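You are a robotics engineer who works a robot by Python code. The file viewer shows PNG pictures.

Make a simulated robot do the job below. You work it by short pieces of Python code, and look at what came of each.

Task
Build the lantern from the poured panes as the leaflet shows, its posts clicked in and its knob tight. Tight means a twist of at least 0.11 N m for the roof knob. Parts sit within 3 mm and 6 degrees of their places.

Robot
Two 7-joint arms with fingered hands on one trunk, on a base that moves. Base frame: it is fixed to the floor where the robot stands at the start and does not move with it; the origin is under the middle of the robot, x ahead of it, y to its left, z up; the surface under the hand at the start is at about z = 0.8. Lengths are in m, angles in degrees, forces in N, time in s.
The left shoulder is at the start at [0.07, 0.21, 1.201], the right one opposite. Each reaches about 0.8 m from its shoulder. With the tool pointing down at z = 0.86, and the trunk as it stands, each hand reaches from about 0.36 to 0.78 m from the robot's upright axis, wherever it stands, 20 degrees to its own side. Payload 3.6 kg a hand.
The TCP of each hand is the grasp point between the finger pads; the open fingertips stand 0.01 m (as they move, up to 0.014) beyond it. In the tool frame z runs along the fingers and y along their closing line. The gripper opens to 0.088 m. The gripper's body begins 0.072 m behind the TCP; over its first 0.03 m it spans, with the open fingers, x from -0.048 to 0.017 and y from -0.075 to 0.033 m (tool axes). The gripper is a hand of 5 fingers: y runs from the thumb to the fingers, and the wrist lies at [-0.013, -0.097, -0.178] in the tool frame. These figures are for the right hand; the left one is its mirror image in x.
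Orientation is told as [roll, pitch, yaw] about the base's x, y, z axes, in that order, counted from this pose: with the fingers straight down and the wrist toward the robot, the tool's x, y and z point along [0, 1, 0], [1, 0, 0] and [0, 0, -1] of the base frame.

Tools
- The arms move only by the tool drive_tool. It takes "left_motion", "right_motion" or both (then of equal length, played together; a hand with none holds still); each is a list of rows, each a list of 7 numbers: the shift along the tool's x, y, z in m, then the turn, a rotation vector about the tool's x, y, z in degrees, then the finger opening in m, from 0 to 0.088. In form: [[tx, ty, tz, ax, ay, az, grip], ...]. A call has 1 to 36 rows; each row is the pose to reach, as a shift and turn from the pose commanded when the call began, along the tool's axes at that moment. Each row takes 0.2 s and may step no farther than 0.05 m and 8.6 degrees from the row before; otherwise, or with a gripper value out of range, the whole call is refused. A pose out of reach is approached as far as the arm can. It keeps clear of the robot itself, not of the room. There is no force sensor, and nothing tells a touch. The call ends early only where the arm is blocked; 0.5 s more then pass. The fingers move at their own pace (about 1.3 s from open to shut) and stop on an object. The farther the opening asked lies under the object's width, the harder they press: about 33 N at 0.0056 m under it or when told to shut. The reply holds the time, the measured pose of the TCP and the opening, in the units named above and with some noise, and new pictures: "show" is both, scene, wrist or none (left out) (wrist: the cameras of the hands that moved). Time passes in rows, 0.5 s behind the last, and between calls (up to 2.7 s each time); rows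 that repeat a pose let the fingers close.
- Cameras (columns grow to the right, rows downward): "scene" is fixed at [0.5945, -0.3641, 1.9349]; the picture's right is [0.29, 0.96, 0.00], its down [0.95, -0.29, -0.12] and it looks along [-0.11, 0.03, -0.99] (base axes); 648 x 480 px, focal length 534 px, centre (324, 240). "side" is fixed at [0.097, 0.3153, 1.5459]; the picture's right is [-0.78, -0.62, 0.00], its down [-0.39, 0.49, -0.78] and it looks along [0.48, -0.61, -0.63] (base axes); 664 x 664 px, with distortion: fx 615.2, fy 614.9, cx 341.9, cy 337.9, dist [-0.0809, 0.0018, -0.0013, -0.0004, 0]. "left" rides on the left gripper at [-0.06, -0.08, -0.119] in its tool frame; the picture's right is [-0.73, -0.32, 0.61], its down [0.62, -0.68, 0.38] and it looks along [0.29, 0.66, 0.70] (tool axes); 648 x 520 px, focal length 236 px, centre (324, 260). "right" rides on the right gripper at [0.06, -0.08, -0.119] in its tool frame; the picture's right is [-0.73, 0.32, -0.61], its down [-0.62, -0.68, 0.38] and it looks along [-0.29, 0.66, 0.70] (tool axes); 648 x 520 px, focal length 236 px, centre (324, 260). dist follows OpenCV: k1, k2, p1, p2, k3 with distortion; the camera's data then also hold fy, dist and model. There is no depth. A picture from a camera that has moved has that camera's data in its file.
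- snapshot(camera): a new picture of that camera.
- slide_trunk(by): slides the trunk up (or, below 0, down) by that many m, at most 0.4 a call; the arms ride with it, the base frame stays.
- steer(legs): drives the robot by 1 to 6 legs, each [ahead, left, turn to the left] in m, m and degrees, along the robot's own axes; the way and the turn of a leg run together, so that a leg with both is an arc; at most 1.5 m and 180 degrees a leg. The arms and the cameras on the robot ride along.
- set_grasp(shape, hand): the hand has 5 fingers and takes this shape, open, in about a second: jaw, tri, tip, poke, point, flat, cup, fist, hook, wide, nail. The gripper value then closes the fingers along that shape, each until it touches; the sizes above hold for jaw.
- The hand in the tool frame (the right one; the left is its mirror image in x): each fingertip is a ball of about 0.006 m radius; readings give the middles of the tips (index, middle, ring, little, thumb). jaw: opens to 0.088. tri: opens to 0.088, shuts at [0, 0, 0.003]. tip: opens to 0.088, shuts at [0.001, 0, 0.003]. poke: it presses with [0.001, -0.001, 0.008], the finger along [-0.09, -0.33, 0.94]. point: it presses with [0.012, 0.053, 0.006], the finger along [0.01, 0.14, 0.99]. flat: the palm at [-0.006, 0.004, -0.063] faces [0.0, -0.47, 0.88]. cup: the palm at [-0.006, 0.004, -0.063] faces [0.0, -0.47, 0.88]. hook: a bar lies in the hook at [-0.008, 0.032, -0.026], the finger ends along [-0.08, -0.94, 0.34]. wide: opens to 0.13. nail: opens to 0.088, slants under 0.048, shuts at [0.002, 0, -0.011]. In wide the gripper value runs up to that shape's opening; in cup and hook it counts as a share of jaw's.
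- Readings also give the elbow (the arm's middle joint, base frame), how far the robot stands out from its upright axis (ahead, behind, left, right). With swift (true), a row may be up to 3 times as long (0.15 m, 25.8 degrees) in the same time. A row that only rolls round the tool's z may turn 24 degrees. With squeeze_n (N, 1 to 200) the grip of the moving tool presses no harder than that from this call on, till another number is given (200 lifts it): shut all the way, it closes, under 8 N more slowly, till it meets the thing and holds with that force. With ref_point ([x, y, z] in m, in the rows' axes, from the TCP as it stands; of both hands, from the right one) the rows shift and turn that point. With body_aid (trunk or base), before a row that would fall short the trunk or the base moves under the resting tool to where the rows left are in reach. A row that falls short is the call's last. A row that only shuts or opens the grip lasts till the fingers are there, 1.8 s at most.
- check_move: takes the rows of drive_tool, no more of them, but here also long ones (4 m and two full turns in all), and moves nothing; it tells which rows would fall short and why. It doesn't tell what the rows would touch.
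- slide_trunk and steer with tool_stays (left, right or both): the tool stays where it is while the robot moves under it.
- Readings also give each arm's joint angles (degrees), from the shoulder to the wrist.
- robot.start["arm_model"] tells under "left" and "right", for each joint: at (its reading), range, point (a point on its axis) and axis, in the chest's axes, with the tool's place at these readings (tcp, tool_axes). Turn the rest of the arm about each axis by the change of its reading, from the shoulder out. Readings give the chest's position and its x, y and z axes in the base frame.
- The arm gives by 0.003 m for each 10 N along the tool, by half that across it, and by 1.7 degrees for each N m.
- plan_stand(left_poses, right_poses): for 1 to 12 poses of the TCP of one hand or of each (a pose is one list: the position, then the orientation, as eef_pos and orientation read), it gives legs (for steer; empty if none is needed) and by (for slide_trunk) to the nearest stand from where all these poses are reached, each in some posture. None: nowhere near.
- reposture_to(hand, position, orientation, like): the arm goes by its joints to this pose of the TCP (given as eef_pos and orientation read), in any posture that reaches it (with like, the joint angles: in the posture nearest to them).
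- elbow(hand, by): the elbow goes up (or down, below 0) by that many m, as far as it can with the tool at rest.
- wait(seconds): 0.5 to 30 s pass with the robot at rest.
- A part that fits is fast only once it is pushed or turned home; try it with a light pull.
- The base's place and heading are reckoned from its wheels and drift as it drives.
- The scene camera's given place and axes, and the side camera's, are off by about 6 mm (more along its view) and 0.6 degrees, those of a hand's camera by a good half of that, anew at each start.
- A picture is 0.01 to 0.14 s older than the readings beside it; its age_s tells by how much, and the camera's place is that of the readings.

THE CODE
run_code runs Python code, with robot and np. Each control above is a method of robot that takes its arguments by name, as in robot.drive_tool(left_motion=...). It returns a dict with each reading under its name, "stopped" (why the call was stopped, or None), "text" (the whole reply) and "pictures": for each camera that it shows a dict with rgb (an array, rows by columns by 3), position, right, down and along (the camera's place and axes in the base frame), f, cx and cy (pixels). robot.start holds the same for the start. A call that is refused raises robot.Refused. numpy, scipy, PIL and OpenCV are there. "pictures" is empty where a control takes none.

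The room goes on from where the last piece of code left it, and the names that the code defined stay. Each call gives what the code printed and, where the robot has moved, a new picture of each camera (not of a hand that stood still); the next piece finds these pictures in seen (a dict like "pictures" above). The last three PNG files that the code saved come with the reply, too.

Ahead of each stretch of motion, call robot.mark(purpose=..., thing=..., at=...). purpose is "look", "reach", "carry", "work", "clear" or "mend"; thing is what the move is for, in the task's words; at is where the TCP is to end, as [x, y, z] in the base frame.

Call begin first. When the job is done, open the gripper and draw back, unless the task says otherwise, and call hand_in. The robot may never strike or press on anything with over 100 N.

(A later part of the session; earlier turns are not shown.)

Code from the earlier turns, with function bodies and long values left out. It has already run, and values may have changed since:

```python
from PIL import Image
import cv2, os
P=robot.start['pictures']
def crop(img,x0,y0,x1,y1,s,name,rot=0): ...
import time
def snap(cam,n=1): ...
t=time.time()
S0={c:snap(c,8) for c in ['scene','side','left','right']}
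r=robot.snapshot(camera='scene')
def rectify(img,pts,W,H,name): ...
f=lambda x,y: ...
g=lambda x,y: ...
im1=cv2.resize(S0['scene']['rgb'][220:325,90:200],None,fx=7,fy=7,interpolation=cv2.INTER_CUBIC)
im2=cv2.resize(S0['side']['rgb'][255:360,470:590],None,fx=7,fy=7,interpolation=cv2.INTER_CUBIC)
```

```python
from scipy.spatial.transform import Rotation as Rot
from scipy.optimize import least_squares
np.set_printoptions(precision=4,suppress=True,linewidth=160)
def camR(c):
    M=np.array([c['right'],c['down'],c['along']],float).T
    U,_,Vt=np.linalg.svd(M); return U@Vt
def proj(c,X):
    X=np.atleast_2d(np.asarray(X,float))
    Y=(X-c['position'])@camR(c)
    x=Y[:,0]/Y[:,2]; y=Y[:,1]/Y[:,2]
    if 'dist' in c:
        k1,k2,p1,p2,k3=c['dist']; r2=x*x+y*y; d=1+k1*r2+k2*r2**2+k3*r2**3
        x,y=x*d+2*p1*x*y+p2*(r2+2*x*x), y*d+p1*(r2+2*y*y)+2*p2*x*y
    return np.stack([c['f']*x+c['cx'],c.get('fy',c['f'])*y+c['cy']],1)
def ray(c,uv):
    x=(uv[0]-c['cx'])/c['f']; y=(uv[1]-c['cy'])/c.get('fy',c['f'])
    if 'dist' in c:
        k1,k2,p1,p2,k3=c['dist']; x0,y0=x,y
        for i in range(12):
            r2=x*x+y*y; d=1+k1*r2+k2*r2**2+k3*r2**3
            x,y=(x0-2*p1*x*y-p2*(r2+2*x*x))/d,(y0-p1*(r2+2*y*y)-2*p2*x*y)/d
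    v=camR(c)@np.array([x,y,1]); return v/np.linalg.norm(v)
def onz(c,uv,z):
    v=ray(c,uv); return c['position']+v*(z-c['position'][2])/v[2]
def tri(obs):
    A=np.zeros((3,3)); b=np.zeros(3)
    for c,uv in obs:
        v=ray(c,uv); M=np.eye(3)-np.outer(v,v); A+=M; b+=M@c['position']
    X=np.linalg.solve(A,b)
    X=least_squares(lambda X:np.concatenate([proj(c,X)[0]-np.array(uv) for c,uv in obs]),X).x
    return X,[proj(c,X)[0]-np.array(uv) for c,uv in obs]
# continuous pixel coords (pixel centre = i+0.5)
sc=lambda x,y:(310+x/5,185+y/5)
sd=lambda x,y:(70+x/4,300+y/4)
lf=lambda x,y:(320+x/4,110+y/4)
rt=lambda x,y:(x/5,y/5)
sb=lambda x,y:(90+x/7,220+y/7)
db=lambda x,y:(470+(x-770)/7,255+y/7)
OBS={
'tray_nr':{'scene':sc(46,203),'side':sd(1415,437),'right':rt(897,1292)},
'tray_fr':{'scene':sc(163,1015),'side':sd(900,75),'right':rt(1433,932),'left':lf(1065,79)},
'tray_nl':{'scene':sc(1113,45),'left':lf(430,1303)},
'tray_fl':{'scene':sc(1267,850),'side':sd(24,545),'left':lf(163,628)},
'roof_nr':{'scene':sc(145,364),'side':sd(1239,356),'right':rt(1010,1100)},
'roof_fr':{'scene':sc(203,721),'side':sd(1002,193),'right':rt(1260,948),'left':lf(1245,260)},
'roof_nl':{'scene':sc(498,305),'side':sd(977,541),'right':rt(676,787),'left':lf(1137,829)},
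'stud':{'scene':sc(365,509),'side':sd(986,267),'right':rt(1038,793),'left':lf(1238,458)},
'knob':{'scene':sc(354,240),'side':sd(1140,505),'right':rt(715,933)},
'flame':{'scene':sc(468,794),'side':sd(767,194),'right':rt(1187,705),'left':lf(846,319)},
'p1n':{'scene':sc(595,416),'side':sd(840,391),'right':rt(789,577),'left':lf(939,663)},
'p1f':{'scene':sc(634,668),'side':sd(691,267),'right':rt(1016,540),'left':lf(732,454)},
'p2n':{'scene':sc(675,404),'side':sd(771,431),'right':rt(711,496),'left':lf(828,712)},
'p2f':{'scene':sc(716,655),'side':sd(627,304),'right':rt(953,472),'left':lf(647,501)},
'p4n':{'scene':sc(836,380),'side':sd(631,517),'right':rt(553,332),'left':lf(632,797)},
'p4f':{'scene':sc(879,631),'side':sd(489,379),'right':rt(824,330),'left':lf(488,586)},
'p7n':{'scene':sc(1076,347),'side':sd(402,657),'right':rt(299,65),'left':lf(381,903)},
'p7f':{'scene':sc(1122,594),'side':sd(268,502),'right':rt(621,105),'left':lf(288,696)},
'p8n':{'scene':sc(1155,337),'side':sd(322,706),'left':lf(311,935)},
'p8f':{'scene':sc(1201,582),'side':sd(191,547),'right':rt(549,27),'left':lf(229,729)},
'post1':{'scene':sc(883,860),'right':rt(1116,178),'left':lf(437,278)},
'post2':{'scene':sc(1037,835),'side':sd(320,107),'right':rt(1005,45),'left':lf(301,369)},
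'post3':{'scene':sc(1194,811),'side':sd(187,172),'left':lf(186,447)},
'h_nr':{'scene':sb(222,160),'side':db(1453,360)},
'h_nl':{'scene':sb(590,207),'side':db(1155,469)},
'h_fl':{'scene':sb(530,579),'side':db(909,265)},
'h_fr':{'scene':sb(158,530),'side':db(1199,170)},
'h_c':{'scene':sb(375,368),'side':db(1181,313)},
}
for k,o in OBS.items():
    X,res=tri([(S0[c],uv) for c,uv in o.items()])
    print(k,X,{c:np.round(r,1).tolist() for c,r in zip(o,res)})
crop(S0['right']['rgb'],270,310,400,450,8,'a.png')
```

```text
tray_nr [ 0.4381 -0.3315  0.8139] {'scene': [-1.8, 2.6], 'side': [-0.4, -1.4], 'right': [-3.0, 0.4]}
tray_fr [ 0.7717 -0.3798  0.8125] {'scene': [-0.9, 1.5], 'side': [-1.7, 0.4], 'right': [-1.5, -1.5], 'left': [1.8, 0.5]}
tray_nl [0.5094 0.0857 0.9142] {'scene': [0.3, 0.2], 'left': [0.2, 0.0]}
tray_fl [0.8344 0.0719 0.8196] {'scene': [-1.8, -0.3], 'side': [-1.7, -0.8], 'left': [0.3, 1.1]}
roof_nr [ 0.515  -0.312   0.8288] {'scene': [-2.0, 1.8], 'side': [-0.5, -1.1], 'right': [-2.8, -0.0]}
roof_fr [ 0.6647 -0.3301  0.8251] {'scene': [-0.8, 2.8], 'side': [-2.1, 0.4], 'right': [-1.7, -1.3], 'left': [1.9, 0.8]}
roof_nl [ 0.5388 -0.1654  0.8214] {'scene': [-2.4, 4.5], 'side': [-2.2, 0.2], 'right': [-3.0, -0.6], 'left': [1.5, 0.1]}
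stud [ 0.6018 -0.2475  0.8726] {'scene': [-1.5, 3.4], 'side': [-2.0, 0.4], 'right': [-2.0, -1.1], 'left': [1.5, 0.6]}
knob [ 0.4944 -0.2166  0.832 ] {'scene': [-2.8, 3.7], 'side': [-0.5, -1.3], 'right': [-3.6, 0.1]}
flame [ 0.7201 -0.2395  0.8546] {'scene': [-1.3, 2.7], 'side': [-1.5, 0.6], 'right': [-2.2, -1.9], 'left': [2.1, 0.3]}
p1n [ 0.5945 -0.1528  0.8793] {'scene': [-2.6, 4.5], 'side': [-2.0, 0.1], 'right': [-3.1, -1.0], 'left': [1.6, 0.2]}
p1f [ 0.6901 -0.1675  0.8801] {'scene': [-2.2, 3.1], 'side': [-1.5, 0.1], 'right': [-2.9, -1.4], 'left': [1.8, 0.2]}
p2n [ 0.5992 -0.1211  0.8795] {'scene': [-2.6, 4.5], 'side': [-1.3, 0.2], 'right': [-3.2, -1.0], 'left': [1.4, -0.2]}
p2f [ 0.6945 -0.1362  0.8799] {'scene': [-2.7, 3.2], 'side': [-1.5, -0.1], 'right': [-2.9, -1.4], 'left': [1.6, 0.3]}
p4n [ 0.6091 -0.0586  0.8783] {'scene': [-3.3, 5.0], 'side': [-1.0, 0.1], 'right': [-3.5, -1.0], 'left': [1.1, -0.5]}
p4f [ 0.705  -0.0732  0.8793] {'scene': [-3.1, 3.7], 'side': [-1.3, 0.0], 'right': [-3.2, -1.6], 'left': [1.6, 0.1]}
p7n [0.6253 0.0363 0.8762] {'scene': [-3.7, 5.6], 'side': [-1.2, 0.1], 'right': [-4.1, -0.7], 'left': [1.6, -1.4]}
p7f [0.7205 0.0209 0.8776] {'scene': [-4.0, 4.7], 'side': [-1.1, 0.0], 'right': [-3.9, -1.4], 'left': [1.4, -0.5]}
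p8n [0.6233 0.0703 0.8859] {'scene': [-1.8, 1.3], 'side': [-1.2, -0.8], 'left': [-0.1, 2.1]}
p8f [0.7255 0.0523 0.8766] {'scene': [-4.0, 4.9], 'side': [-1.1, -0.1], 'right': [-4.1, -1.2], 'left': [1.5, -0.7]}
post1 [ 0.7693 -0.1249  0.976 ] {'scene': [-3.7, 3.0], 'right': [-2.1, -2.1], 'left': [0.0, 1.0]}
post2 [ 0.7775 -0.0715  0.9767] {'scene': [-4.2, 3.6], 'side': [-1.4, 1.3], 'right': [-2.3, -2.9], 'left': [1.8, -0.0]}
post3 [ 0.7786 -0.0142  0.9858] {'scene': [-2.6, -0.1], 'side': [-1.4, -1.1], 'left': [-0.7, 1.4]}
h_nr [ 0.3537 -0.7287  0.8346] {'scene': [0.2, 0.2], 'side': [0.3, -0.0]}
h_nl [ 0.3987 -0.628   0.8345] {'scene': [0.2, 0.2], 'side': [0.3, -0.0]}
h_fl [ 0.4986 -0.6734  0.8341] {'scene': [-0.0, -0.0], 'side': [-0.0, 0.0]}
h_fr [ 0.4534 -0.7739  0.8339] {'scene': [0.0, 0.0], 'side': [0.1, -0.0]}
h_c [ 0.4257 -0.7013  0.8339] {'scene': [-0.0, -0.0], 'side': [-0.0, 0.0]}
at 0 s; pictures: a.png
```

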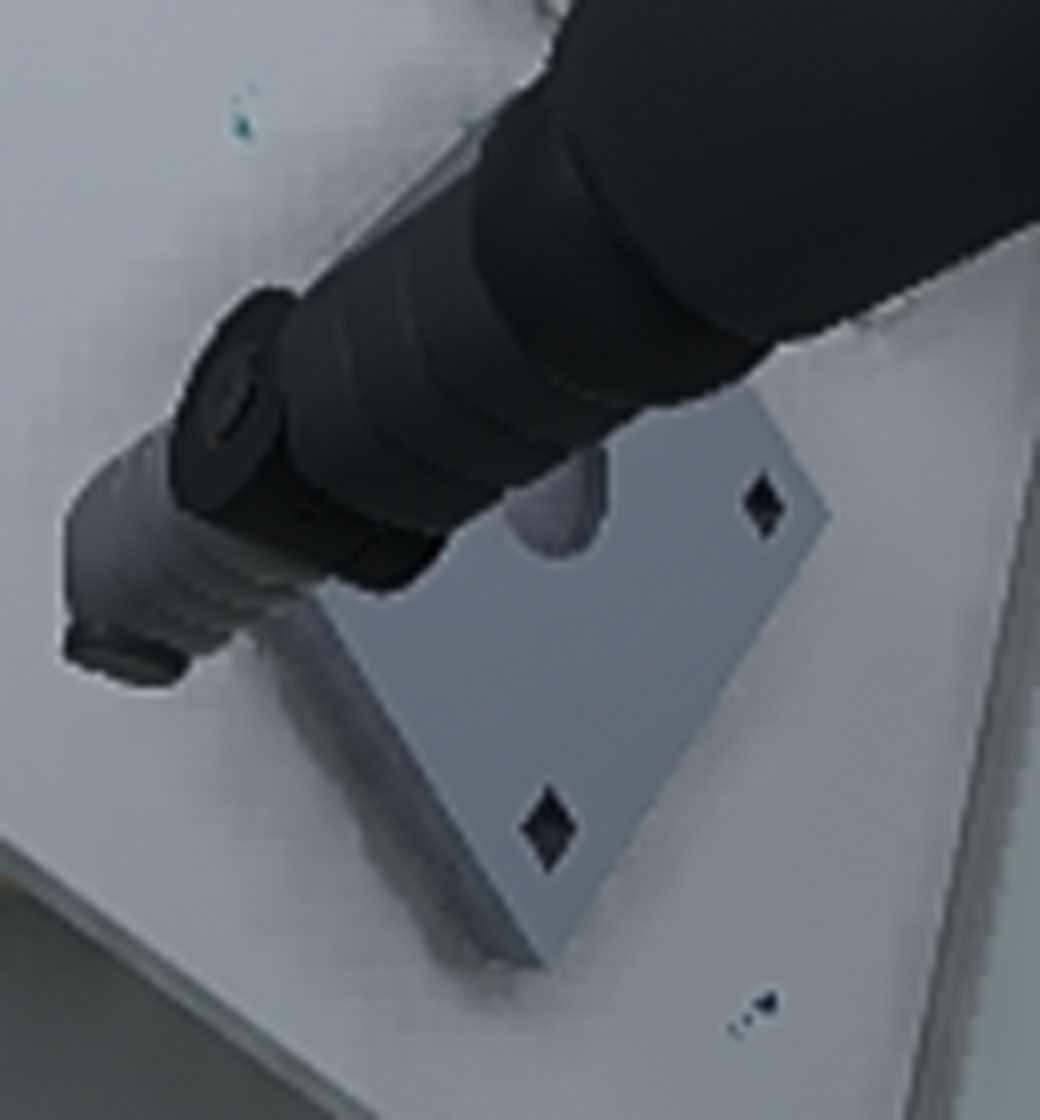

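```python
rb=lambda x,y:(270+x/8,310+y/8)
OBS['h_nr']['right']=rb(548,828); OBS['h_fr']['right']=rb(764,505)
R0=np.array([[0,1,0],[1,0,0],[0,0,-1]],float).T
def ori2R(o): return Rot.from_euler('xyz',o,degrees=True).as_matrix()@R0
def R2ori(R): return Rot.from_matrix(R@R0.T).as_euler('xyz',degrees=True)
def adj(c,d):
    c=dict(c); R=camR(c)
    c['position']=c['position']+R@d[:3]
    R2=R@Rot.from_rotvec(d[3:6]).as_matrix()
    c['right'],c['down'],c['along']=R2.T
    return c
cams=['scene','side','left','right']
names=list(OBS)
X0=np.array([tri([(S0[c],uv) for c,uv in OBS[k].items()])[0] for k in names])
sig={'scene':[.006,.006,.010]+[np.radians(.5)]*3,'side':[.006,.006,.010]+[np.radians(.5)]*3,'left':[.003]*3+[np.radians(.3)]*3,'right':[.003]*3+[np.radians(.3)]*3}
groups=[['tray_nr','tray_fr','tray_nl','tray_fl'],['roof_nr','roof_fr','roof_nl'],[k for k in names if k[0]=='p' and k[1].isdigit()],['post1','post2','post3'],[k for k in names if k[:2]=='h_']]
def fun(p):
    D=p[:24].reshape(4,6); X=p[24:].reshape(-1,3)
    C={c:adj(S0[c],D[i]) for i,c in enumerate(cams)}
    r=[]
    for i,k in enumerate(names):
        for c,uv in OBS[k].items(): r+=list((proj(C[c],X[i])[0]-uv)/0.35)
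    for i,c in enumerate(cams): r+=list(D[i]/sig[c])
    for g in groups:
        z=np.array([X[names.index(k),2] for k in g]); r+=list((z-z.mean())/0.0003)
    return np.array(r)
s=least_squares(fun,np.r_[np.zeros(24),X0.ravel()],x_scale=0.001,loss='soft_l1')
D=s.x[:24].reshape(4,6); X=s.x[24:].reshape(-1,3)
print(s.cost)
for i,c in enumerate(cams): print(c,D[i,:3]*1000,np.degrees(D[i,3:]))
CAL={c:D[i].copy() for i,c in enumerate(cams)}
C0={c:adj(S0[c],CAL[c]) for c in cams}
PT={}
for i,k in enumerate(names):
    PT[k]=X[i]; print(k,X[i],{c:np.round(proj(C0[c],X[i])[0]-uv,1).tolist() for c,uv in OBS[k].items()})
```

```text
36.191884378719834
scene [-3.617   1.6792 12.1266] [-0.3889  0.1703  0.0973]
side [-1.1221 -1.1439  3.3543] [-0.1729 -0.2354  0.0114]
left [-0.554  -0.1228  2.3514] [-0.0674  0.1692  0.1666]
right [ 0.2398  0.7075 -4.4117] [ 0.1511 -0.2501 -0.1722]
tray_nr [ 0.4421 -0.3294  0.808 ] {'scene': [-0.3, -0.1], 'side': [0.1, -0.1], 'right': [-0.1, -0.8]}
tray_fr [ 0.7752 -0.3806  0.8082] {'scene': [-0.2, -0.1], 'side': [0.3, -0.0], 'right': [-0.0, -0.0], 'left': [-0.3, 0.0]}
tray_nl [0.5103 0.1237 0.8081] {'scene': [0.1, 0.4], 'left': [0.1, 0.2]}
tray_fl [0.8443 0.0722 0.8082] {'scene': [-0.2, -0.1], 'side': [-0.5, 0.2], 'left': [0.5, -0.4]}
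roof_nr [ 0.5201 -0.3104  0.8218] {'scene': [-0.3, -0.1], 'side': [-0.3, 0.1], 'right': [-0.0, 0.1]}
roof_fr [ 0.6668 -0.3302  0.8218] {'scene': [-0.0, 0.2], 'side': [0.1, 0.1], 'right': [0.2, -0.1], 'left': [0.0, 0.2]}
roof_nl [ 0.5393 -0.1631  0.8217] {'scene': [-0.2, -0.1], 'side': [-0.3, -0.0], 'right': [0.1, -0.6], 'left': [0.1, 0.1]}
stud [ 0.603  -0.2463  0.8712] {'scene': [0.1, -0.2], 'side': [0.1, 0.1], 'right': [0.4, -0.0], 'left': [-0.0, 0.0]}
knob [ 0.4973 -0.2132  0.8282] {'scene': [-0.3, 0.3], 'side': [-0.1, -0.1], 'right': [-0.3, -0.0]}
flame [ 0.723  -0.2387  0.8514] {'scene': [0.5, 0.3], 'side': [0.1, 0.5], 'right': [0.0, -0.1], 'left': [0.2, -0.1]}
p1n [ 0.5953 -0.1506  0.8788] {'scene': [-0.0, 0.2], 'side': [-0.3, 0.0], 'right': [-0.0, 0.1], 'left': [0.1, 0.1]}
p1f [ 0.692  -0.1658  0.8787] {'scene': [0.3, -0.1], 'side': [-0.1, -0.3], 'right': [-0.2, 0.1], 'left': [0.1, -0.1]}
p2n [ 0.5999 -0.1186  0.8789] {'scene': [0.3, 0.1], 'side': [0.2, 0.3], 'right': [0.1, 0.2], 'left': [-0.1, 0.0]}
p2f [ 0.6962 -0.1342  0.8787] {'scene': [0.1, -0.2], 'side': [-0.1, -0.4], 'right': [-0.1, 0.2], 'left': [-0.0, 0.0]}
p4n [ 0.6093 -0.0557  0.8789] {'scene': [0.1, 0.1], 'side': [0.4, 0.2], 'right': [0.1, 0.2], 'left': [-0.3, 0.1]}
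p4f [ 0.7062 -0.0707  0.8787] {'scene': [0.2, -0.1], 'side': [-0.1, -0.1], 'right': [0.0, 0.2], 'left': [0.1, 0.1]}
p7n [0.6243 0.0393 0.8787] {'scene': [0.3, -0.0], 'side': [0.1, -0.1], 'right': [-0.1, 0.0], 'left': [0.1, -0.2]}
p7f [0.7204 0.0238 0.8787] {'scene': [-0.0, 0.1], 'side': [0.1, -0.2], 'right': [-0.4, 0.1], 'left': [-0.1, -0.0]}
p8n [0.6287 0.0705 0.8787] {'scene': [0.3, -0.5], 'side': [0.1, -0.0], 'left': [-0.0, -0.4]}
p8f [0.7249 0.055  0.8786] {'scene': [0.1, -0.0], 'side': [0.1, -0.5], 'right': [-0.5, 0.1], 'left': [-0.1, -0.1]}
post1 [ 0.7696 -0.1238  0.977 ] {'scene': [-0.5, -0.5], 'right': [0.7, -0.1], 'left': [-0.9, 0.1]}
post2 [ 0.7781 -0.0692  0.977 ] {'scene': [-0.1, -0.1], 'side': [-0.2, 0.6], 'right': [0.5, -0.5], 'left': [0.2, -0.1]}
post3 [ 0.7865 -0.0151  0.9771] {'scene': [-0.6, 0.2], 'side': [-0.1, -0.0], 'left': [-0.1, 0.4]}
h_nr [ 0.3611 -0.7292  0.8271] {'scene': [-0.0, 0.0], 'side': [-0.0, 0.1], 'right': [0.0, 0.0]}
h_nl [ 0.4061 -0.6291  0.827 ] {'scene': [0.1, 0.1], 'side': [0.1, -0.0]}
h_fl [ 0.5058 -0.6741  0.827 ] {'scene': [0.1, 0.0], 'side': [0.1, -0.1]}
h_fr [ 0.4607 -0.774   0.827 ] {'scene': [0.0, 0.1], 'side': [0.0, -0.1], 'right': [-0.1, 0.1]}
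h_c [ 0.433  -0.7017  0.827 ] {'scene': [-0.1, -0.1], 'side': [-0.1, -0.1]}
at 0 s; pictures: none, as the robot has not moved
```

```python
for nm,uv in [('tab corner',(47,229)),('edge',(330,176)),('edge2',(555,134)),('far',(648,384)),('far2',(300,446))]:
    print(nm,onz(C0['scene'],uv,0.803))
print('side edge',onz(C0['side'],(632,293),0.803),onz(C0['side'],(310,596),0.803))
for z in (0.1,0.2,0.3):
    print(z,[onz(C0['scene'],uv,z)[:2] for uv in [(303,62),(322,150),(345,166),(436,146),(453,116),(428,40)]])
# leaflet corners
for a,b in [((330-78/5,460-282/5),(305+68/5,125+355/5)),((330-1408/5,460-32/5),(305+795/5,125+42/5)),((330-130/5,460-770/5),(305+365/5,125+1120/5)),((330-1135/5,460-592/5),(305+993/5,125+700/5))]:
    print('leaf',tri([(C0['scene'],a),(C0['side'],b)]))
crop(S0['side']['rgb'],300,330,664,664,3,'a.png')
crop(np.clip(S0['right']['f32']*2,0,255).astype(np.uint8),0,200,420,520,3,'b.png')
crop(np.clip(S0['scene']['f32']*1.6,0,255).astype(np.uint8),0,0,648,260,2.3,'c.png')
```

```text
tab corner [ 0.2816 -0.8803  0.803 ]
edge [ 0.3461 -0.2756  0.803 ]
edge2 [0.3989 0.2162 0.803 ]
far [0.9513 0.2208 0.803 ]
far2 [ 0.8605 -0.4963  0.803 ]
side edge [ 0.279  -0.8993  0.803 ] [0.3765 0.0358 0.803 ]
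0.1 [array([-0.2337, -0.1887]), array([ 0.0938, -0.2175]), array([ 0.1718, -0.1574]), array([0.1961, 0.1688]), array([0.1104, 0.2603]), array([-0.1828,  0.2637])]
0.2 [array([-0.1883, -0.1985]), array([ 0.1212, -0.2257]), array([ 0.195 , -0.1689]), array([0.2179, 0.1394]), array([0.1369, 0.2258]), array([-0.1402,  0.2291])]
0.3 [array([-0.143 , -0.2083]), array([ 0.1487, -0.234 ]), array([ 0.2181, -0.1805]), array([0.2397, 0.1099]), array([0.1634, 0.1914]), array([-0.0976,  0.1945])]
leaf (array([ 0.7441, -0.4262,  1.0637]), [array([0.2501, 0.1688]), array([0.3377, 0.0257])])
leaf (array([ 0.6949, -0.8409,  1.0654]), [array([-0.3508, -0.3227]), array([-0.6472,  0.0487])])
leaf (array([ 0.5938, -0.408 ,  0.8072]), [array([-0.0915, -0.0705]), array([-0.1035, -0.0018])])
leaf (array([ 0.5447, -0.8237,  0.8045]), [array([0.6174, 0.6022]), array([ 0.9253, -0.0883])])
at 0 s; pictures: a.png, b.png, c.png
```

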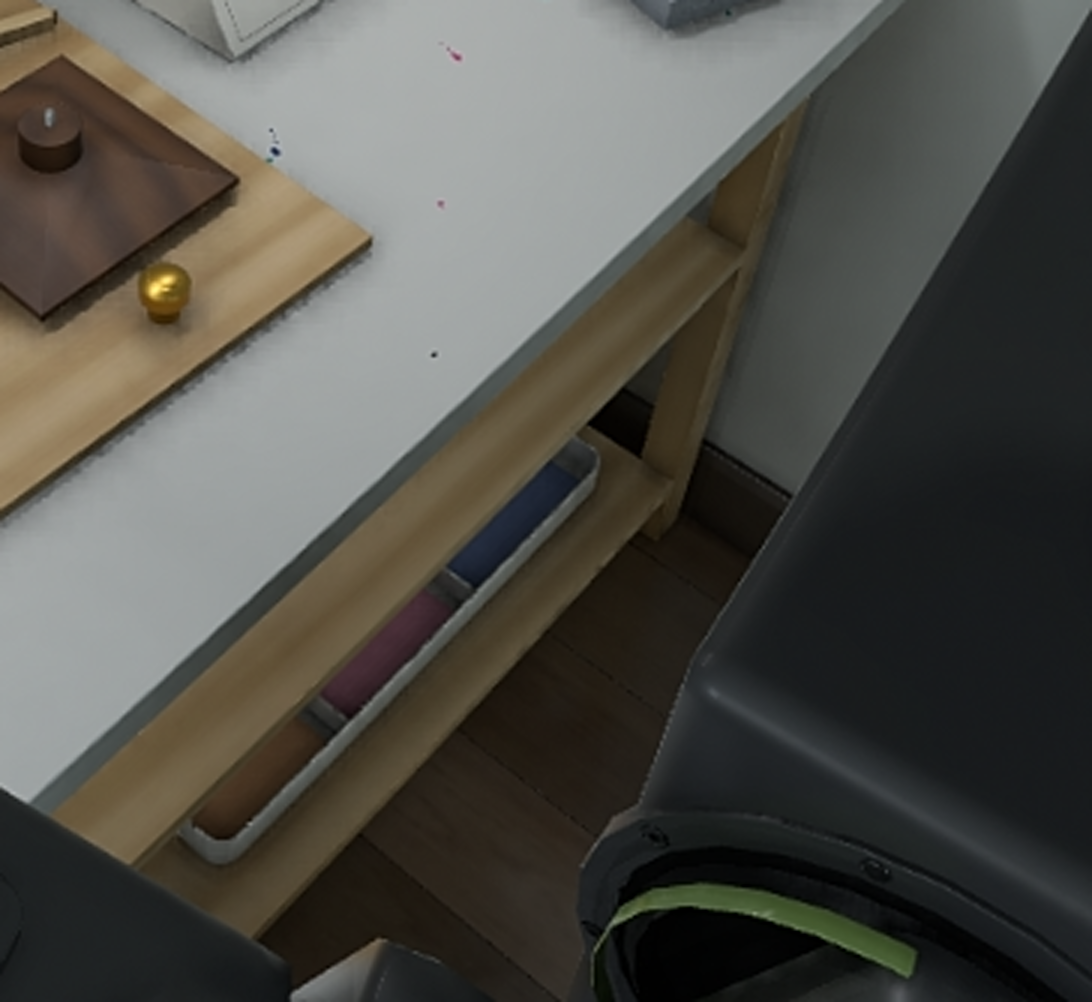

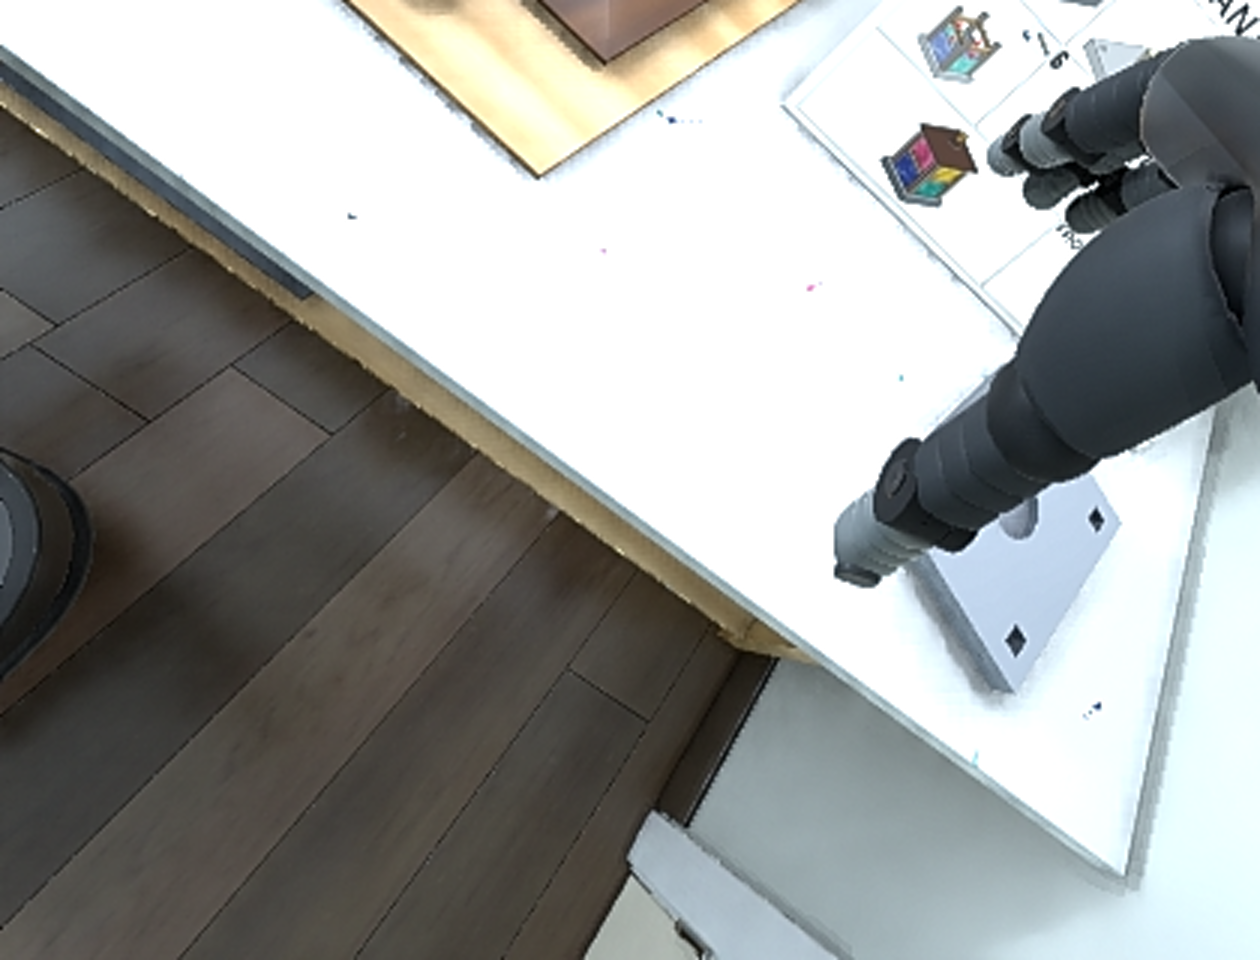

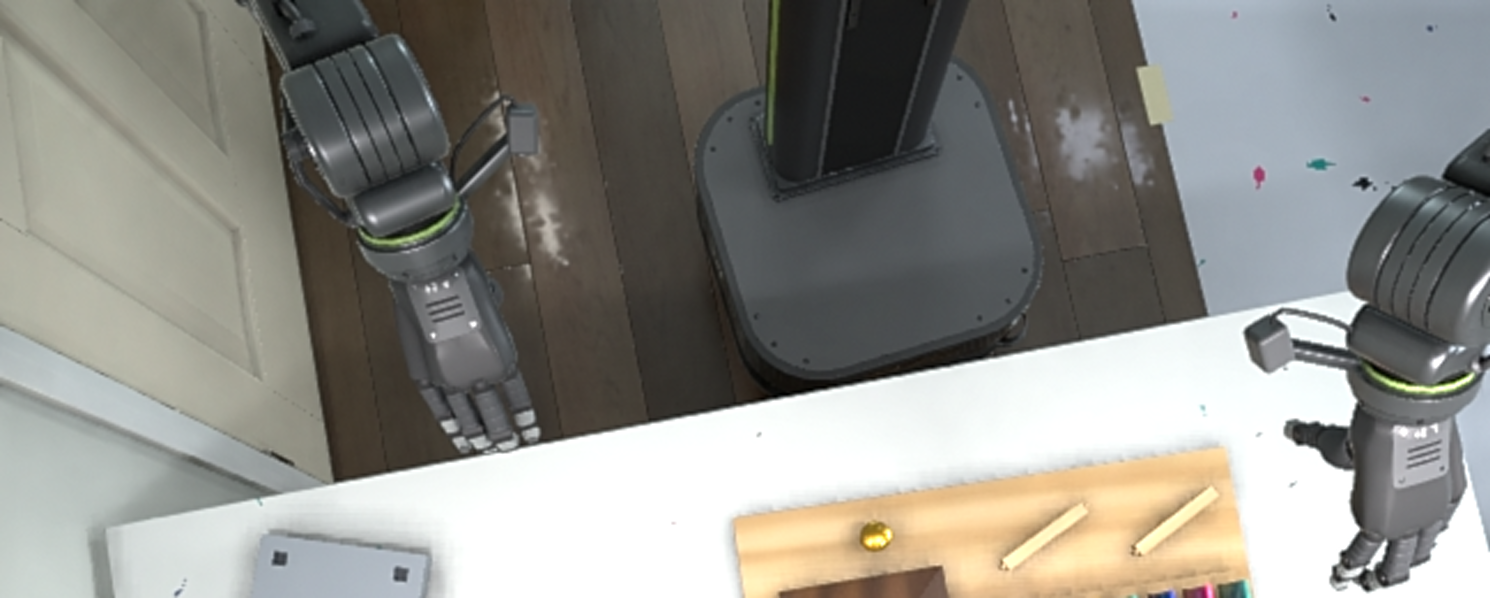

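```python
AM=robot.start['arm_model']
def fk(h,q,full=False):
    m=AM[h]; R=np.eye(3); t=np.zeros(3); pts=[]; axs=[]
    for i in range(7):
        a=np.array(m['axis'][i]); a=a/np.linalg.norm(a); p=np.array(m['point'][i])
        pts.append(R@p+t); axs.append(R@a)
        th=np.radians(q[i]-m['at'][i]); K=np.array([[0,-a[2],a[1]],[a[2],0,-a[0]],[-a[1],a[0],0]])
        Ri=np.eye(3)+np.sin(th)*K+(1-np.cos(th))*K@K
        t=t+R@(p-Ri@p); R=R@Ri
    P=R@np.array(m['tcp'])+t; Rt=R@np.array(m['tool_axes']).T
    return (P,Rt,np.array(pts),np.array(axs)) if full else (P,Rt)
# rails from the scene view
railpx={'A':(sc(633,303),sc(810,180)),'B':(sc(920,272),sc(1092,142)),'C':(sc(591,773),sc(793,681)),'D':(sc(159,826),sc(381,852))}
for k,(a,b) in railpx.items():
    A=onz(C0['scene'],a,0.818); B=onz(C0['scene'],b,0.818); d=B-A
    print(k,(A+B)/2,np.linalg.norm(d),np.degrees(np.arctan2(d[1],d[0])))
def pose(x,y,z,yaw): return [x,y,z,0,0,yaw]
Lp=[pose(.795,.039,.96,-8.9),pose(.677,.063,.87,-98.9),pose(.644,-.158,.87,-98.9),pose(.723,-.239,.83,-20),
    pose(.461,-.774,1.0,-24.2),pose(.361,-.729,.96,-24.2),pose(.483,-.724,1.04,-24.2),pose(.383,-.679,.88,-24.2),pose(.411,-.752,1.04,-114.2),pose(.456,-.652,.88,-114.2)]
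Rp=[pose(.795,.039,.96,-8.9),pose(.677,.063,.87,81.1),pose(.644,-.158,.87,81.1),pose(.723,-.239,.83,20),
    pose(.461,-.774,1.0,-24.2),pose(.361,-.729,.96,-24.2),pose(.483,-.724,1.04,-24.2),pose(.383,-.679,.88,-24.2),pose(.411,-.752,1.04,65.8),pose(.456,-.652,.88,65.8)]
for kw in [dict(left_poses=Lp),dict(right_poses=Rp),dict(right_poses=Rp[4:]),dict(right_poses=Rp[:4]),dict(left_poses=Lp[4:]),dict(left_poses=Lp[:4])]:
    try: print(list(kw),robot.plan_stand(**kw))
    except Exception as e: print(e)
```

```text
A [ 0.5412 -0.0645  0.818 ] 0.09128476180870299 107.55453395373078
B [0.562  0.0539 0.818 ] 0.09211888832278507 109.57608914264256
C [ 0.7273 -0.1395  0.818 ] 0.0913918017459116 97.01052694882348
D [ 0.7199 -0.3179  0.818 ] 0.09074847044480357 66.47659613730106
['left_poses'] {'stopped': None, 'text': 'legs: [[0.15, -0.15, 0.0], [0.0, 0.0, -90.0]]\nby: 0.1', 'legs': [[0.15, -0.15, 0.0], [0.0, 0.0, -90.0]], 'by': 0.1, 'pictures': {}}
['right_poses'] {'stopped': None, 'text': 'legs: None\nby: None', 'legs': None, 'by': None, 'pictures': {}}
['right_poses'] {'stopped': None, 'text': 'legs: [[0.075, -0.225, 0.0]]\nby: 0.0', 'legs': [[0.075, -0.225, 0.0]], 'by': 0.0, 'pictures': {}}
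['right_poses'] {'stopped': None, 'text': 'legs: [[0.15, 0.075, 0.0], [0.0, 0.0, 15.0]]\nby: 0.0', 'legs': [[0.15, 0.075, 0.0], [0.0, 0.0, 15.0]], 'by': 0.0, 'pictures': {}}
['left_poses'] {'stopped': None, 'text': 'legs: [[0.075, -0.525, 0.0]]\nby: 0.0', 'legs': [[0.075, -0.525, 0.0]], 'by': 0.0, 'pictures': {}}
['left_poses'] {'stopped': None, 'text': 'legs: [[0.15, -0.15, 0.0], [0.0, 0.0, -15.0]]\nby: 0.0', 'legs': [[0.15, -0.15, 0.0], [0.0, 0.0, -15.0]], 'by': 0.0, 'pictures': {}}
at 0 s; pictures: scene, side
```

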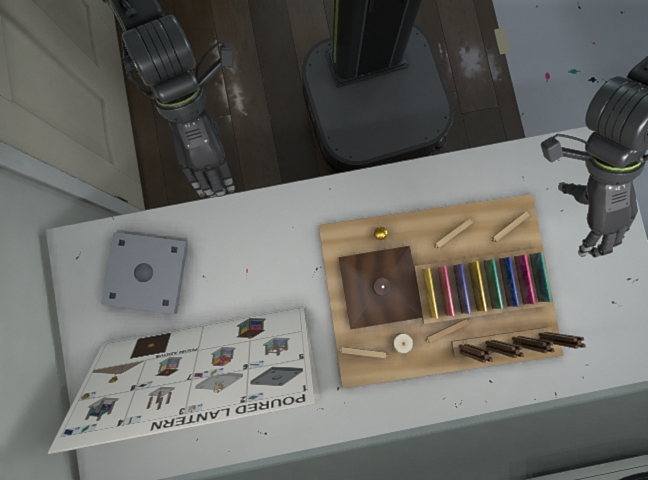

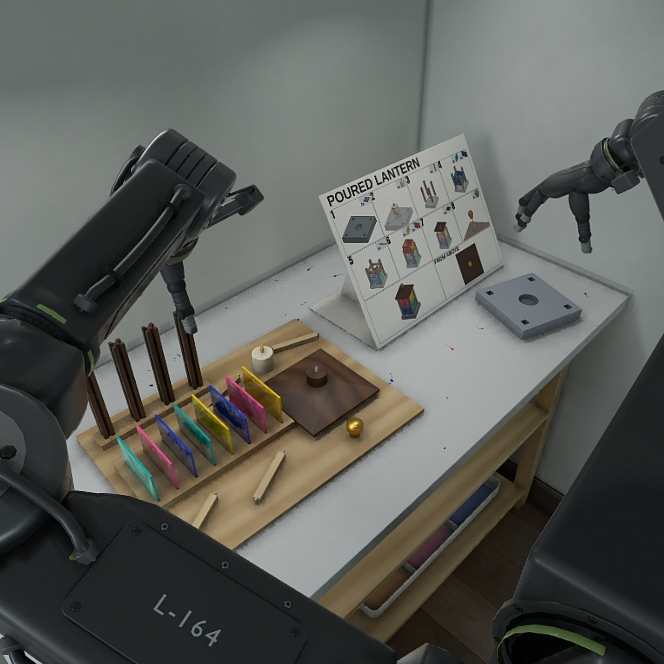

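```python
def Rz(a):
    a=np.radians(a); return np.array([[np.cos(a),-np.sin(a),0],[np.sin(a),np.cos(a),0],[0,0,1]])
def ik(h,P,R,q0,it=60,center=0.15):
    rng=np.array(AM[h]['range']); mid=rng.mean(1); half=(rng[:,1]-rng[:,0])/2
    q=np.array(q0,float)
    for k in range(it):
        p,Rt,pts,axs=fk(h,q,True)
        e=np.r_[P-p,0.3*Rot.from_matrix(R@Rt.T).as_rotvec()]
        J=np.vstack([np.cross(axs,p-pts).T,0.3*axs.T])
        u=(q-mid)/half
        W=np.diag(1/(1+30*np.abs(u)**16))
        Ji=W@J.T@np.linalg.inv(J@W@J.T+1e-4*np.eye(6))
        g=-center*u**5/np.radians(half)*(1 if k<it-10 else 0)
        dq=Ji@e+(np.eye(7)-Ji@J)@g
        m=np.abs(dq).max()
        if m>0.35: dq*=0.35/m
        q=np.clip(q+np.degrees(dq),rng[:,0],rng[:,1])
    p,Rt,pts,axs=fk(h,q,True)
    err=np.linalg.norm(np.r_[P-p,0.3*Rot.from_matrix(R@Rt.T).as_rotvec()])
    marg=np.minimum(q-rng[:,0],rng[:,1]-q)
    return q,err,marg,pts
def toChest(st,P,R):
    x,y,hd,z=st; M=Rz(hd)
    return M.T@(np.array(P)-np.array([x,y,z])),M.T@R
tests={'post4':pose(.795,.039,.96,-8.9),'post4b':pose(.795,.039,.96,-98.9),'post1':pose(.77,-.124,1.0,-8.9),'p8':pose(.677,.063,.87,-98.9),'p8b':pose(.677,.063,.87,81.1),'p1':pose(.644,-.158,.87,-98.9),'p1b':pose(.644,-.158,.87,81.1),'cand':pose(.723,-.239,.83,-20),
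 'rB':pose(.562,.054,.815,19.6),'rA':pose(.541,-.065,.815,17.6),'rC':pose(.727,-.14,.815,7),'rD':pose(.72,-.318,.815,-23.5),
 'hfr':pose(.461,-.774,1.0,-24.2),'hfr_b':pose(.461,-.774,1.0,-114.2),'hnr':pose(.361,-.729,.96,-24.2),'hnr_b':pose(.361,-.729,.96,-114.2),'far':pose(.483,-.724,1.04,-24.2),'near':pose(.383,-.679,.88,-24.2),'right':pose(.411,-.752,1.04,-114.2),'left':pose(.456,-.652,.88,-114.2)}
seeds=[[108,20,-92,87,72,-70,68],[40,40,-40,70,0,-40,0],[20,70,0,70,-60,-40,0],[0,60,40,70,-90,-30,-60]]
def evalstand(st,h='left',verbose=True,T=tests):
    out={}
    for k,p in T.items():
        P,R=toChest(st,p[:3],ori2R(p[3:]))
        best=None
        for s in seeds:
            q,err,marg,pts=ik(h,P,R,s,it=40)
            sc_=(marg.min() if err<2e-3 else -1000*err)
            if best is None or sc_>best[0]: best=(sc_,q,pts)
        out[k]=best
        if verbose: print('  ',k,round(best[0],1),np.round(best[1]).astype(int),'elbow',Rz(st[2])@best[2][3]+np.array([st[0],st[1],st[3]]))
    return out
t=time.time()
print(onz(C0['scene'],(143,210),0),onz(C0['scene'],(116,20),0))
for st in [(0.068,-0.2,-96.2,1.30),(0.02,-0.28,-60,1.30)]:
    print(st); evalstand(st)
print(time.time()-t)
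```

```text
[ 0.0914 -0.8977  0.    ] [-0.6443 -0.8095  0.    ]
(0.068, -0.2, -96.2, 1.3)
   post4 12.6 [-53  27 124  40  55 -63 -43] elbow [ 0.4528 -0.0873  1.1552]
   post4b -101.4 [  94  143 -137   25  159  -79 -132] elbow [ 0.4956 -0.0825  1.2604]
   post1 11.8 [-50  13 101  90  49 -69   0] elbow [ 0.3912 -0.0748  1.115 ]
   p8 -82.2 [ 104  147 -146   26  -22   81   38] elbow [ 0.4764 -0.0755  1.217 ]
   p8b 7.6 [-21  18 130  70 -24 -73  53] elbow [ 0.4002 -0.1837  1.041 ]
   p1 5.0 [ -61   14   72   70  104  -76 -102] elbow [ 0.3974 -0.0521  1.1502]
   p1b 28.1 [-38 101 -73 100 -90  16   1] elbow [ 0.5731 -0.3498  1.3201]
   cand 29.9 [-36   7  79  86  39 -49  -4] elbow [ 0.3553 -0.1258  1.0532]
   rB 3.6 [ -60  -19   73   83 -133   26 -157] elbow [ 0.2235 -0.0292  1.1433]
   rA 1.0 [-63 -22  57 105  11 -35  63] elbow [ 0.2072 -0.0264  1.1542]
   rC 27.6 [-36   5  85  80  25 -47  20] elbow [ 0.3437 -0.1198  1.0536]
   rD 33.4 [-33  11  69  86  31 -48   5] elbow [ 0.3733 -0.1502  1.0451]
   hfr 8.2 [ 101   58 -129   91   58  -73  116] elbow [ 0.4996 -0.4965  1.3178]
   hfr_b 46.0 [ 76  77 -95  84  99 -35 -17] elbow [ 0.551  -0.4167  1.273 ]
   hnr 5.4 [ 101   46 -138  102 -121   76  -41] elbow [ 0.4541 -0.537   1.3241]
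   hnr_b 40.4 [ 72  75 -99 104  63 -30  24] elbow [ 0.5487 -0.4194  1.2634]
   far 18.2 [ -46  129   10  105 -112   59  -55] elbow [ 0.4887 -0.4758  1.415 ]
   near 6.5 [  86   51 -134  103 -135   75  -34] elbow [ 0.4742 -0.5197  1.2664]
   right 41.0 [ 81  80 -95  99  85 -40   2] elbow [ 0.5586 -0.4008  1.2852]
   left 46.5 [ -2  81 -36  98  78 -17  -6] elbow [ 0.5678 -0.3436  1.2346]
(0.02, -0.28, -60, 1.3)
   post4 26.4 [-40  55  67  45  73 -52 -28] elbow [ 0.4248 -0.0224  1.1749]
   post4b -94.4 [ -43   80    1   15  159  -81 -130] elbow [ 0.4918 -0.069   1.2413]
   post1 24.7 [ 112  122 -118   87   63  -46   27] elbow [0.4106 0.0133 1.2329]
   p8 -51.5 [ -51   69    3   23  161  -81 -139] elbow [ 0.4517 -0.0313  1.2075]
   p8b 19.9 [ 25  29 106  70 -55 -61  40] elbow [ 0.439  -0.2331  1.067 ]
   p1 30.1 [-26  94 -53  68  24  51  36] elbow [ 0.5116 -0.0924  1.2914]
   p1b 23.4 [ 50   1 101  92 -78 -58  52] elbow [ 0.3805 -0.417   1.099 ]
   cand 36.3 [  49   86 -111   80   -4  -17  130] elbow [ 0.5156 -0.1064  1.2596]
   rB 27.2 [-36   4  74  89  32 -46   6] elbow [ 0.1943 -0.0575  1.0501]
   rA 22.6 [-43   1  53 108  12 -49  38] elbow [ 0.1634 -0.0476  1.065 ]
   rC 29.7 [-15  25  52  76  15 -51  19] elbow [ 0.3407 -0.1146  1.0347]
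   rD 48.8 [-16  60  -7  77  32 -32  50] elbow [ 0.4586 -0.0885  1.1411]
   hfr 14.3 [  93   16 -120   70   63  -67  103] elbow [ 0.4403 -0.4645  1.3003]
   hfr_b 32.4 [ 74  30 -84  59  99 -49 -33] elbow [ 0.4829 -0.4037  1.2268]
   hnr 10.8 [  95    9 -129   86   62  -70  127] elbow [ 0.4137 -0.485   1.3111]
   hnr_b 42.9 [ 73  35 -95  86  78 -38  -1] elbow [ 0.4969 -0.3778  1.2193]
   far 12.9 [ 102   26 -124   86   64  -68  106] elbow [ 0.4774 -0.4206  1.3443]
   near 10.3 [  83   17 -128   89   47  -71  131] elbow [ 0.4427 -0.4561  1.2469]
   right 33.3 [ 79  36 -89  79  91 -48 -14] elbow [ 0.5031 -0.381   1.2523]
   left 49.0 [ 65  46 -98  80  96 -28 -31] elbow [ 0.5174 -0.313   1.1996]
4.788882493972778
at 0 s; pictures: none, as the robot has not moved
```

```python
def rotm(a,th):
    th=np.asarray(th,float); K=np.array([[0,-a[2],a[1]],[a[2],0,-a[0]],[-a[1],a[0],0]])
    return np.eye(3)+np.sin(th)[...,None,None]*K+(1-np.cos(th))[...,None,None]*(K@K)
class Arm:
    def __init__(s,h):
        s.h=h; s.rng=np.array(AM[h]['range'])
        s.q0=np.zeros(7); P,R,pts,axs=fk(h,s.q0,True)
        U,_,Vt=np.linalg.svd(R); s.Rt=U@Vt
        s.P,s.pts,s.axs=P,pts,axs; s.S=pts[1]; s.W=pts[5]; s.E=pts[3]
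        s.wt=s.Rt.T@(s.W-P)
        s.q4=np.radians(np.linspace(s.rng[3,0],s.rng[3,1],300))
        Wq=rotm(axs[3],s.q4)@(s.W-s.E)+s.E
        s.d=np.linalg.norm(Wq-s.S,axis=1); s.i0=s.d.argmax()
    def dec(s,R,a,b,c):
        # R=Ra Rb Rc, two branches
        out=[]
        v=R@c; t=v@a
        ths=np.linspace(-np.pi,np.pi,3)
        cb=b*(b@c); cp=c-cb; cq=np.cross(b,c)
        A,B,Cc=a@cp,a@cq,a@cb
        ph=np.arctan2(B,A); x=np.clip((t-Cc)/np.hypot(A,B),-1,1)
        for sg in (1,-1):
            t2=ph+sg*np.arccos(x); t2=(t2+np.pi)%(2*np.pi)-np.pi
            u=rotm(b,t2)@c
            up=u-np.outer(u@a,a); vp=v-np.outer(v@a,a)
            t1=np.arctan2(np.cross(up,vp)@a,(up*vp).sum(1))
            M=np.swapaxes(rotm(a,t1)@rotm(b,t2),1,2)@R
            w=M@b; bp=b-c*(b@c); wp=w-np.outer(w@c,c)
            t3=np.arctan2(np.cross(bp,wp)@c,wp@bp)
            out.append(np.stack([t1,t2,t3],1))
        return out
    def solve(s,P,R,psi=np.radians(np.arange(-180,180,5.))):
        W=P+R@s.wt; d=np.linalg.norm(W-s.S)
        if d>s.d[s.i0] or d<s.d[-1]: return None
        q4=np.interp(d,s.d[s.i0:][::-1],s.q4[s.i0:][::-1])
        R4=rotm(s.axs[3],q4); W0=R4@(s.W-s.E)+s.E
        def frame(n,e):
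            n=n/np.linalg.norm(n); e=e-n*(e@n); e/=np.linalg.norm(e); return np.array([n,e,np.cross(n,e)]).T
        F0=frame(W0-s.S,s.E-s.S); F1=frame(W-s.S,np.array([0,0,-1.]))
        Rs=rotm(F1[:,0],psi)@F1@F0.T
        Rw=np.swapaxes(Rs@R4,1,2)@(R@s.Rt.T)
        sh=s.dec(Rs,*s.axs[:3]); wr=s.dec(Rw,*s.axs[4:])
        Q=np.array([np.c_[a,np.full(len(psi),q4),b] for a in sh for b in wr]); Q=np.degrees(Q)
        marg=np.minimum(Q-s.rng[:,0],s.rng[:,1]-Q)
        el=Rs@(s.E-s.S)+s.S
        return Q,marg.min(2),el,d
ARM={h:Arm(h) for h in ('left','right')}
A=ARM['left']; print(A.d[A.i0],np.degrees(A.q4[A.i0]),A.wt)
P,R=fk('left',AM['left']['at']); Q,m,el,d=A.solve(P,R)
i=np.unravel_index(m.argmax(),m.shape); print(i,Q[i],m[i],fk('left',Q[i])[0],P)
def xmax(y,hd,marg=0.025):
    a=np.radians(hd+6.2); ext=0.15*(abs(np.cos(a))+abs(np.sin(a)))+0.11
    return 0.376+0.107*y-ext-marg
T2={'post4':pose(.795,.039,.99,-8.9),'post1':pose(.77,-.124,1.0,-8.9),'p8':pose(.677,.063,.87,-98.9),'p8b':pose(.677,.063,.87,81.1),'p8bh':pose(.677,.063,.96,81.1),'p1':pose(.644,-.158,.87,-98.9),'p1b':pose(.644,-.158,.96,81.1),
 'rB':pose(.562,.054,.815,19.6),'rC':pose(.727,-.14,.815,7),'rD':pose(.72,-.318,.815,-23.5),
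 'hfr':pose(.461,-.774,.96,-114.2),'hnr':pose(.361,-.729,.96,-114.2),'far':pose(.483,-.724,1.04,-24.2),'farl':pose(.483,-.724,.88,-24.2),'near':pose(.383,-.679,1.04,-24.2),'nearl':pose(.383,-.679,.88,-24.2),'right':pose(.411,-.752,1.04,-114.2),'rightl':pose(.411,-.752,.88,-114.2)}
print(' '*22,list(T2))
for hd in (-35,-50,-65,-80,-96):
  for y in (-0.1,-0.17,-0.24,-0.31):
    for z in (1.25,1.35):
        st=(xmax(y,hd),y,hd,z); row=[]
        for k,p in T2.items():
            r=A.solve(*toChest(st,p[:3],ori2R(p[3:])))
            row.append(-99 if r is None else int(r[1].max()))
        if sum(v==-99 for v in row)<=1: print(np.round(st,2),row)
```

```text
0.6007787523208084 11.023411371237458 [ 0.0126 -0.0969 -0.1778]
(np.int64(3), np.int64(62)) [ 129.7761   14.565  -122.0688   87.6055   94.5194  -58.8287   71.0866] 22.171313415999784 [ 0.5841  0.0254 -0.0476] [ 0.5841  0.0253 -0.0475]
                       ['post4', 'post1', 'p8', 'p8b', 'p8bh', 'p1', 'p1b', 'rB', 'rC', 'rD', 'hfr', 'hnr', 'far', 'farl', 'near', 'nearl', 'right', 'rightl']
[ -0.    -0.31 -50.     1.25] [35, 44, -99, 35, 38, 26, 26, 26, 54, 56, 36, 42, 17, 21, 14, 14, 37, 42]
[  0.01  -0.24 -65.     1.25] [39, 37, -99, 42, 39, 33, 33, 28, 37, 55, 38, 43, 15, 21, 10, 13, 38, 46]
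[  0.01  -0.24 -65.     1.35] [38, 40, -99, 47, 44, 31, 31, 27, 48, 59, 24, 49, 17, 28, 10, 17, 43, 30]
[  0.    -0.31 -65.     1.25] [21, 35, -99, 47, 38, 21, 37, 26, 30, 39, 40, 42, 11, 18, 8, 9, 37, 47]
[  0.04  -0.17 -80.     1.25] [25, 34, -99, 42, 47, 30, 31, 17, 23, 44, 39, 44, 11, 20, 8, 12, 36, 48]
[  0.04  -0.17 -80.     1.35] [26, 35, -99, 30, 44, 24, 35, 27, 38, 51, 28, 49, 16, 28, 9, 16, 44, 31]
[  0.03  -0.24 -80.     1.25] [15, 30, -99, 38, 49, 14, 32, 22, 27, 29, 42, 42, 10, 16, 4, 8, 38, 51]
[  0.03  -0.24 -80.     1.35] [29, 40, -99, 41, 41, 16, 37, 32, 41, 42, 48, 50, 13, 24, 6, 12, 46, 56]
[  0.08  -0.1  -96.     1.25] [8, 29, -1, 39, 40, 15, 25, 14, 31, 25, 41, 44, 13, 18, 6, 11, 36, 49]
[  0.08  -0.1  -96.     1.35] [24, 39, -99, 41, 30, 17, 36, 22, 32, 39, 30, 52, 14, 28, 8, 18, 44, 31]
[  0.07  -0.17 -96.     1.25] [14, 26, -99, 38, 41, 3, 26, 16, 30, 25, 43, 42, 16, 14, 9, 7, 34, 52]
[  0.07  -0.17 -96.     1.35] [26, 29, -99, 38, 45, 12, 36, 23, 37, 36, 52, 52, 11, 24, 4, 13, 46, 61]
[  0.06  -0.24 -96.     1.25] [19, 10, -99, 42, 45, 0, 29, 21, 36, 27, 44, 27, 17, 10, 8, 1, 34, 45]
at 0 s; pictures: none, as the robot has not moved
```

```python
def pathmap(st,p0,p1,n=25,h='left'):
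    Ms=[];Qs=[];Es=[]
    for t in np.linspace(0,1,n):
        p=np.array(p0)*(1-t)+np.array(p1)*t
        r=ARM[h].solve(*toChest(st,p[:3],ori2R(p[3:])))
        if r is None: Ms.append(np.full((4,72),-50.)); continue
        Ms.append(r[1])
    return np.array(Ms)
def showmaps(st,paths,name):
    rows=[]
    for p0,p1 in paths:
        M=pathmap(st,p0,p1)
        ims=[]
        for b in range(4):
            m=M[:,b,:]; im=np.zeros(m.shape+(3,),np.uint8)
            im[...,1]=np.where(m>0,np.clip(70+m*5,0,255),0); im[...,0]=np.where((m>0)&(m<8),160,0); im[:,::6,2]=120
            ims.append(np.pad(im,((1,1),(1,1),(0,0)),constant_values=255))
        rows.append(np.hstack(ims))
    Image.fromarray(cv2.resize(np.vstack(rows),None,fx=4,fy=4,interpolation=cv2.INTER_NEAREST)).save(name)
paths=[(pose(.677,.063,.96,81.1),pose(.383,-.679,1.04,-24.2)),(pose(.677,.063,.96,81.1),pose(.411,-.752,1.04,-114.2)),
(pose(.644,-.158,.96,-98.9),pose(.411,-.752,1.04,-114.2)),(pose(.795,.039,1.02,-8.9),pose(.461,-.774,1.04,-114.2)),(pose(.562,.054,.83,19.6),pose(.483,-.724,1.0,-24.2)),(pose(.483,-.724,1.04,-24.2),pose(.483,-.724,.88,-24.2))]
st=(0.0,-0.28,-55,1.30)
showmaps(st,paths,'a.png')
for k in ['post4','p8b','p1','far','near','right','rB']:
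    p=T2[k]; Q,m,el,d=A.solve(*toChest(st,p[:3],ori2R(p[3:])))
    print(k,round(d,3))
    for j in range(12,72,4):
        b=m[:,j].argmax()
        if m[b,j]>3: print('   ',j*5-180,b,int(m[b,j]),np.round(Q[b,j]).astype(int))
```

```text
post4 0.579
    -120 2 19 [ 84  67 128  42 107  53 100]
    -100 3 21 [ 70  63 122  42 -57 -60 -76]
    -80 3 15 [ 57  60 114  42 -41 -66 -71]
    -60 3 11 [ 45  57 106  42 -25 -70 -64]
    -40 3 9 [ 32  56  98  42  -9 -72 -57]
    -20 3 9 [ 20  55  89  42   8 -72 -49]
    0 3 11 [  8  56  81  42  24 -70 -41]
    20 3 15 [ -5  58  72  42  40 -66 -34]
    40 3 20 [-17  60  64  42  56 -60 -29]
    60 3 27 [-30  64  57  42  72 -54 -25]
    80 3 21 [-44  68  51  42  90 -47 -24]
    100 0 13 [ 120  108 -133   42  -70   39  154]
    120 0 14 [ 101  103 -133   42  -46   33  148]
    140 0 25 [  70   98 -121   42  -17   29  136]
    160 0 40 [ 16  97 -86  42  15  29 121]
p8b 0.537
    -120 2 6 [  75   49  141   64   42   20 -126]
    -100 2 15 [  64   42  131   64   72   29 -140]
    -80 2 26 [  54   36  121   64   91   40 -143]
    -60 3 30 [ 42  31 110  64 -74 -50  40]
    -40 3 20 [ 31  29  99  64 -60 -60  45]
    -20 3 11 [ 19  28  87  64 -46 -69  52]
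    0 3 5 [  7  30  76  64 -32 -76  61]
    80 3 3 [-36  54  35  64  28 -77 103]
    100 3 9 [-46  63  26  64  42 -71 113]
    120 2 9 [ -56   72   18   64 -124   63  -60]
    160 0 18 [-48  93 -25  64 -96  42 -51]
p1 0.545
    80 3 8 [-28  57  26  61 106 -72 -97]
    100 3 18 [ -36   67   15   61  125  -63 -102]
    120 2 25 [-40  76   2  61 -34  55  70]
    140 2 29 [-25  86 -31  61  -9  52  58]
far 0.503
    100 3 5 [  88   24 -103   78   53  -76   94]
    120 3 16 [ 100   19 -123   78   66  -65  101]
    140 2 5 [ 110   11 -142   78 -100   52  -75]
near 0.431
    120 3 6 [ 104   18 -124   99   64  -75  120]
    140 2 7 [ 116    8 -140   99 -106   60  -54]
right 0.526
    40 3 5 [ 55  16 -39  69  60 -76 -29]
    60 3 15 [ 64  23 -58  69  75 -65 -24]
    80 3 27 [ 75  27 -80  69  90 -54 -23]
    100 3 38 [  88   27 -102   69  108  -42  -25]
    120 2 23 [  99   22 -124   69  -48   32  145]
    140 2 3 [ 107   15 -143   69  -14   26  125]
rB 0.469
    -60 3 12 [ 36  25 135  89  -5 -66 -75]
    -40 3 14 [ 24  16 124  89   2 -66 -59]
    -20 3 16 [ 12  10 112  89  10 -65 -44]
    0 3 19 [ -1   6  99  89  17 -61 -28]
    20 3 24 [-15   6  86  89  23 -56 -13]
    40 3 30 [-28   8  73  89  27 -50   4]
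    60 3 25 [-41  13  60  89  29 -44  21]
    80 3 13 [-53  21  49  89  28 -37  40]
at 0 s; pictures: a.png
```

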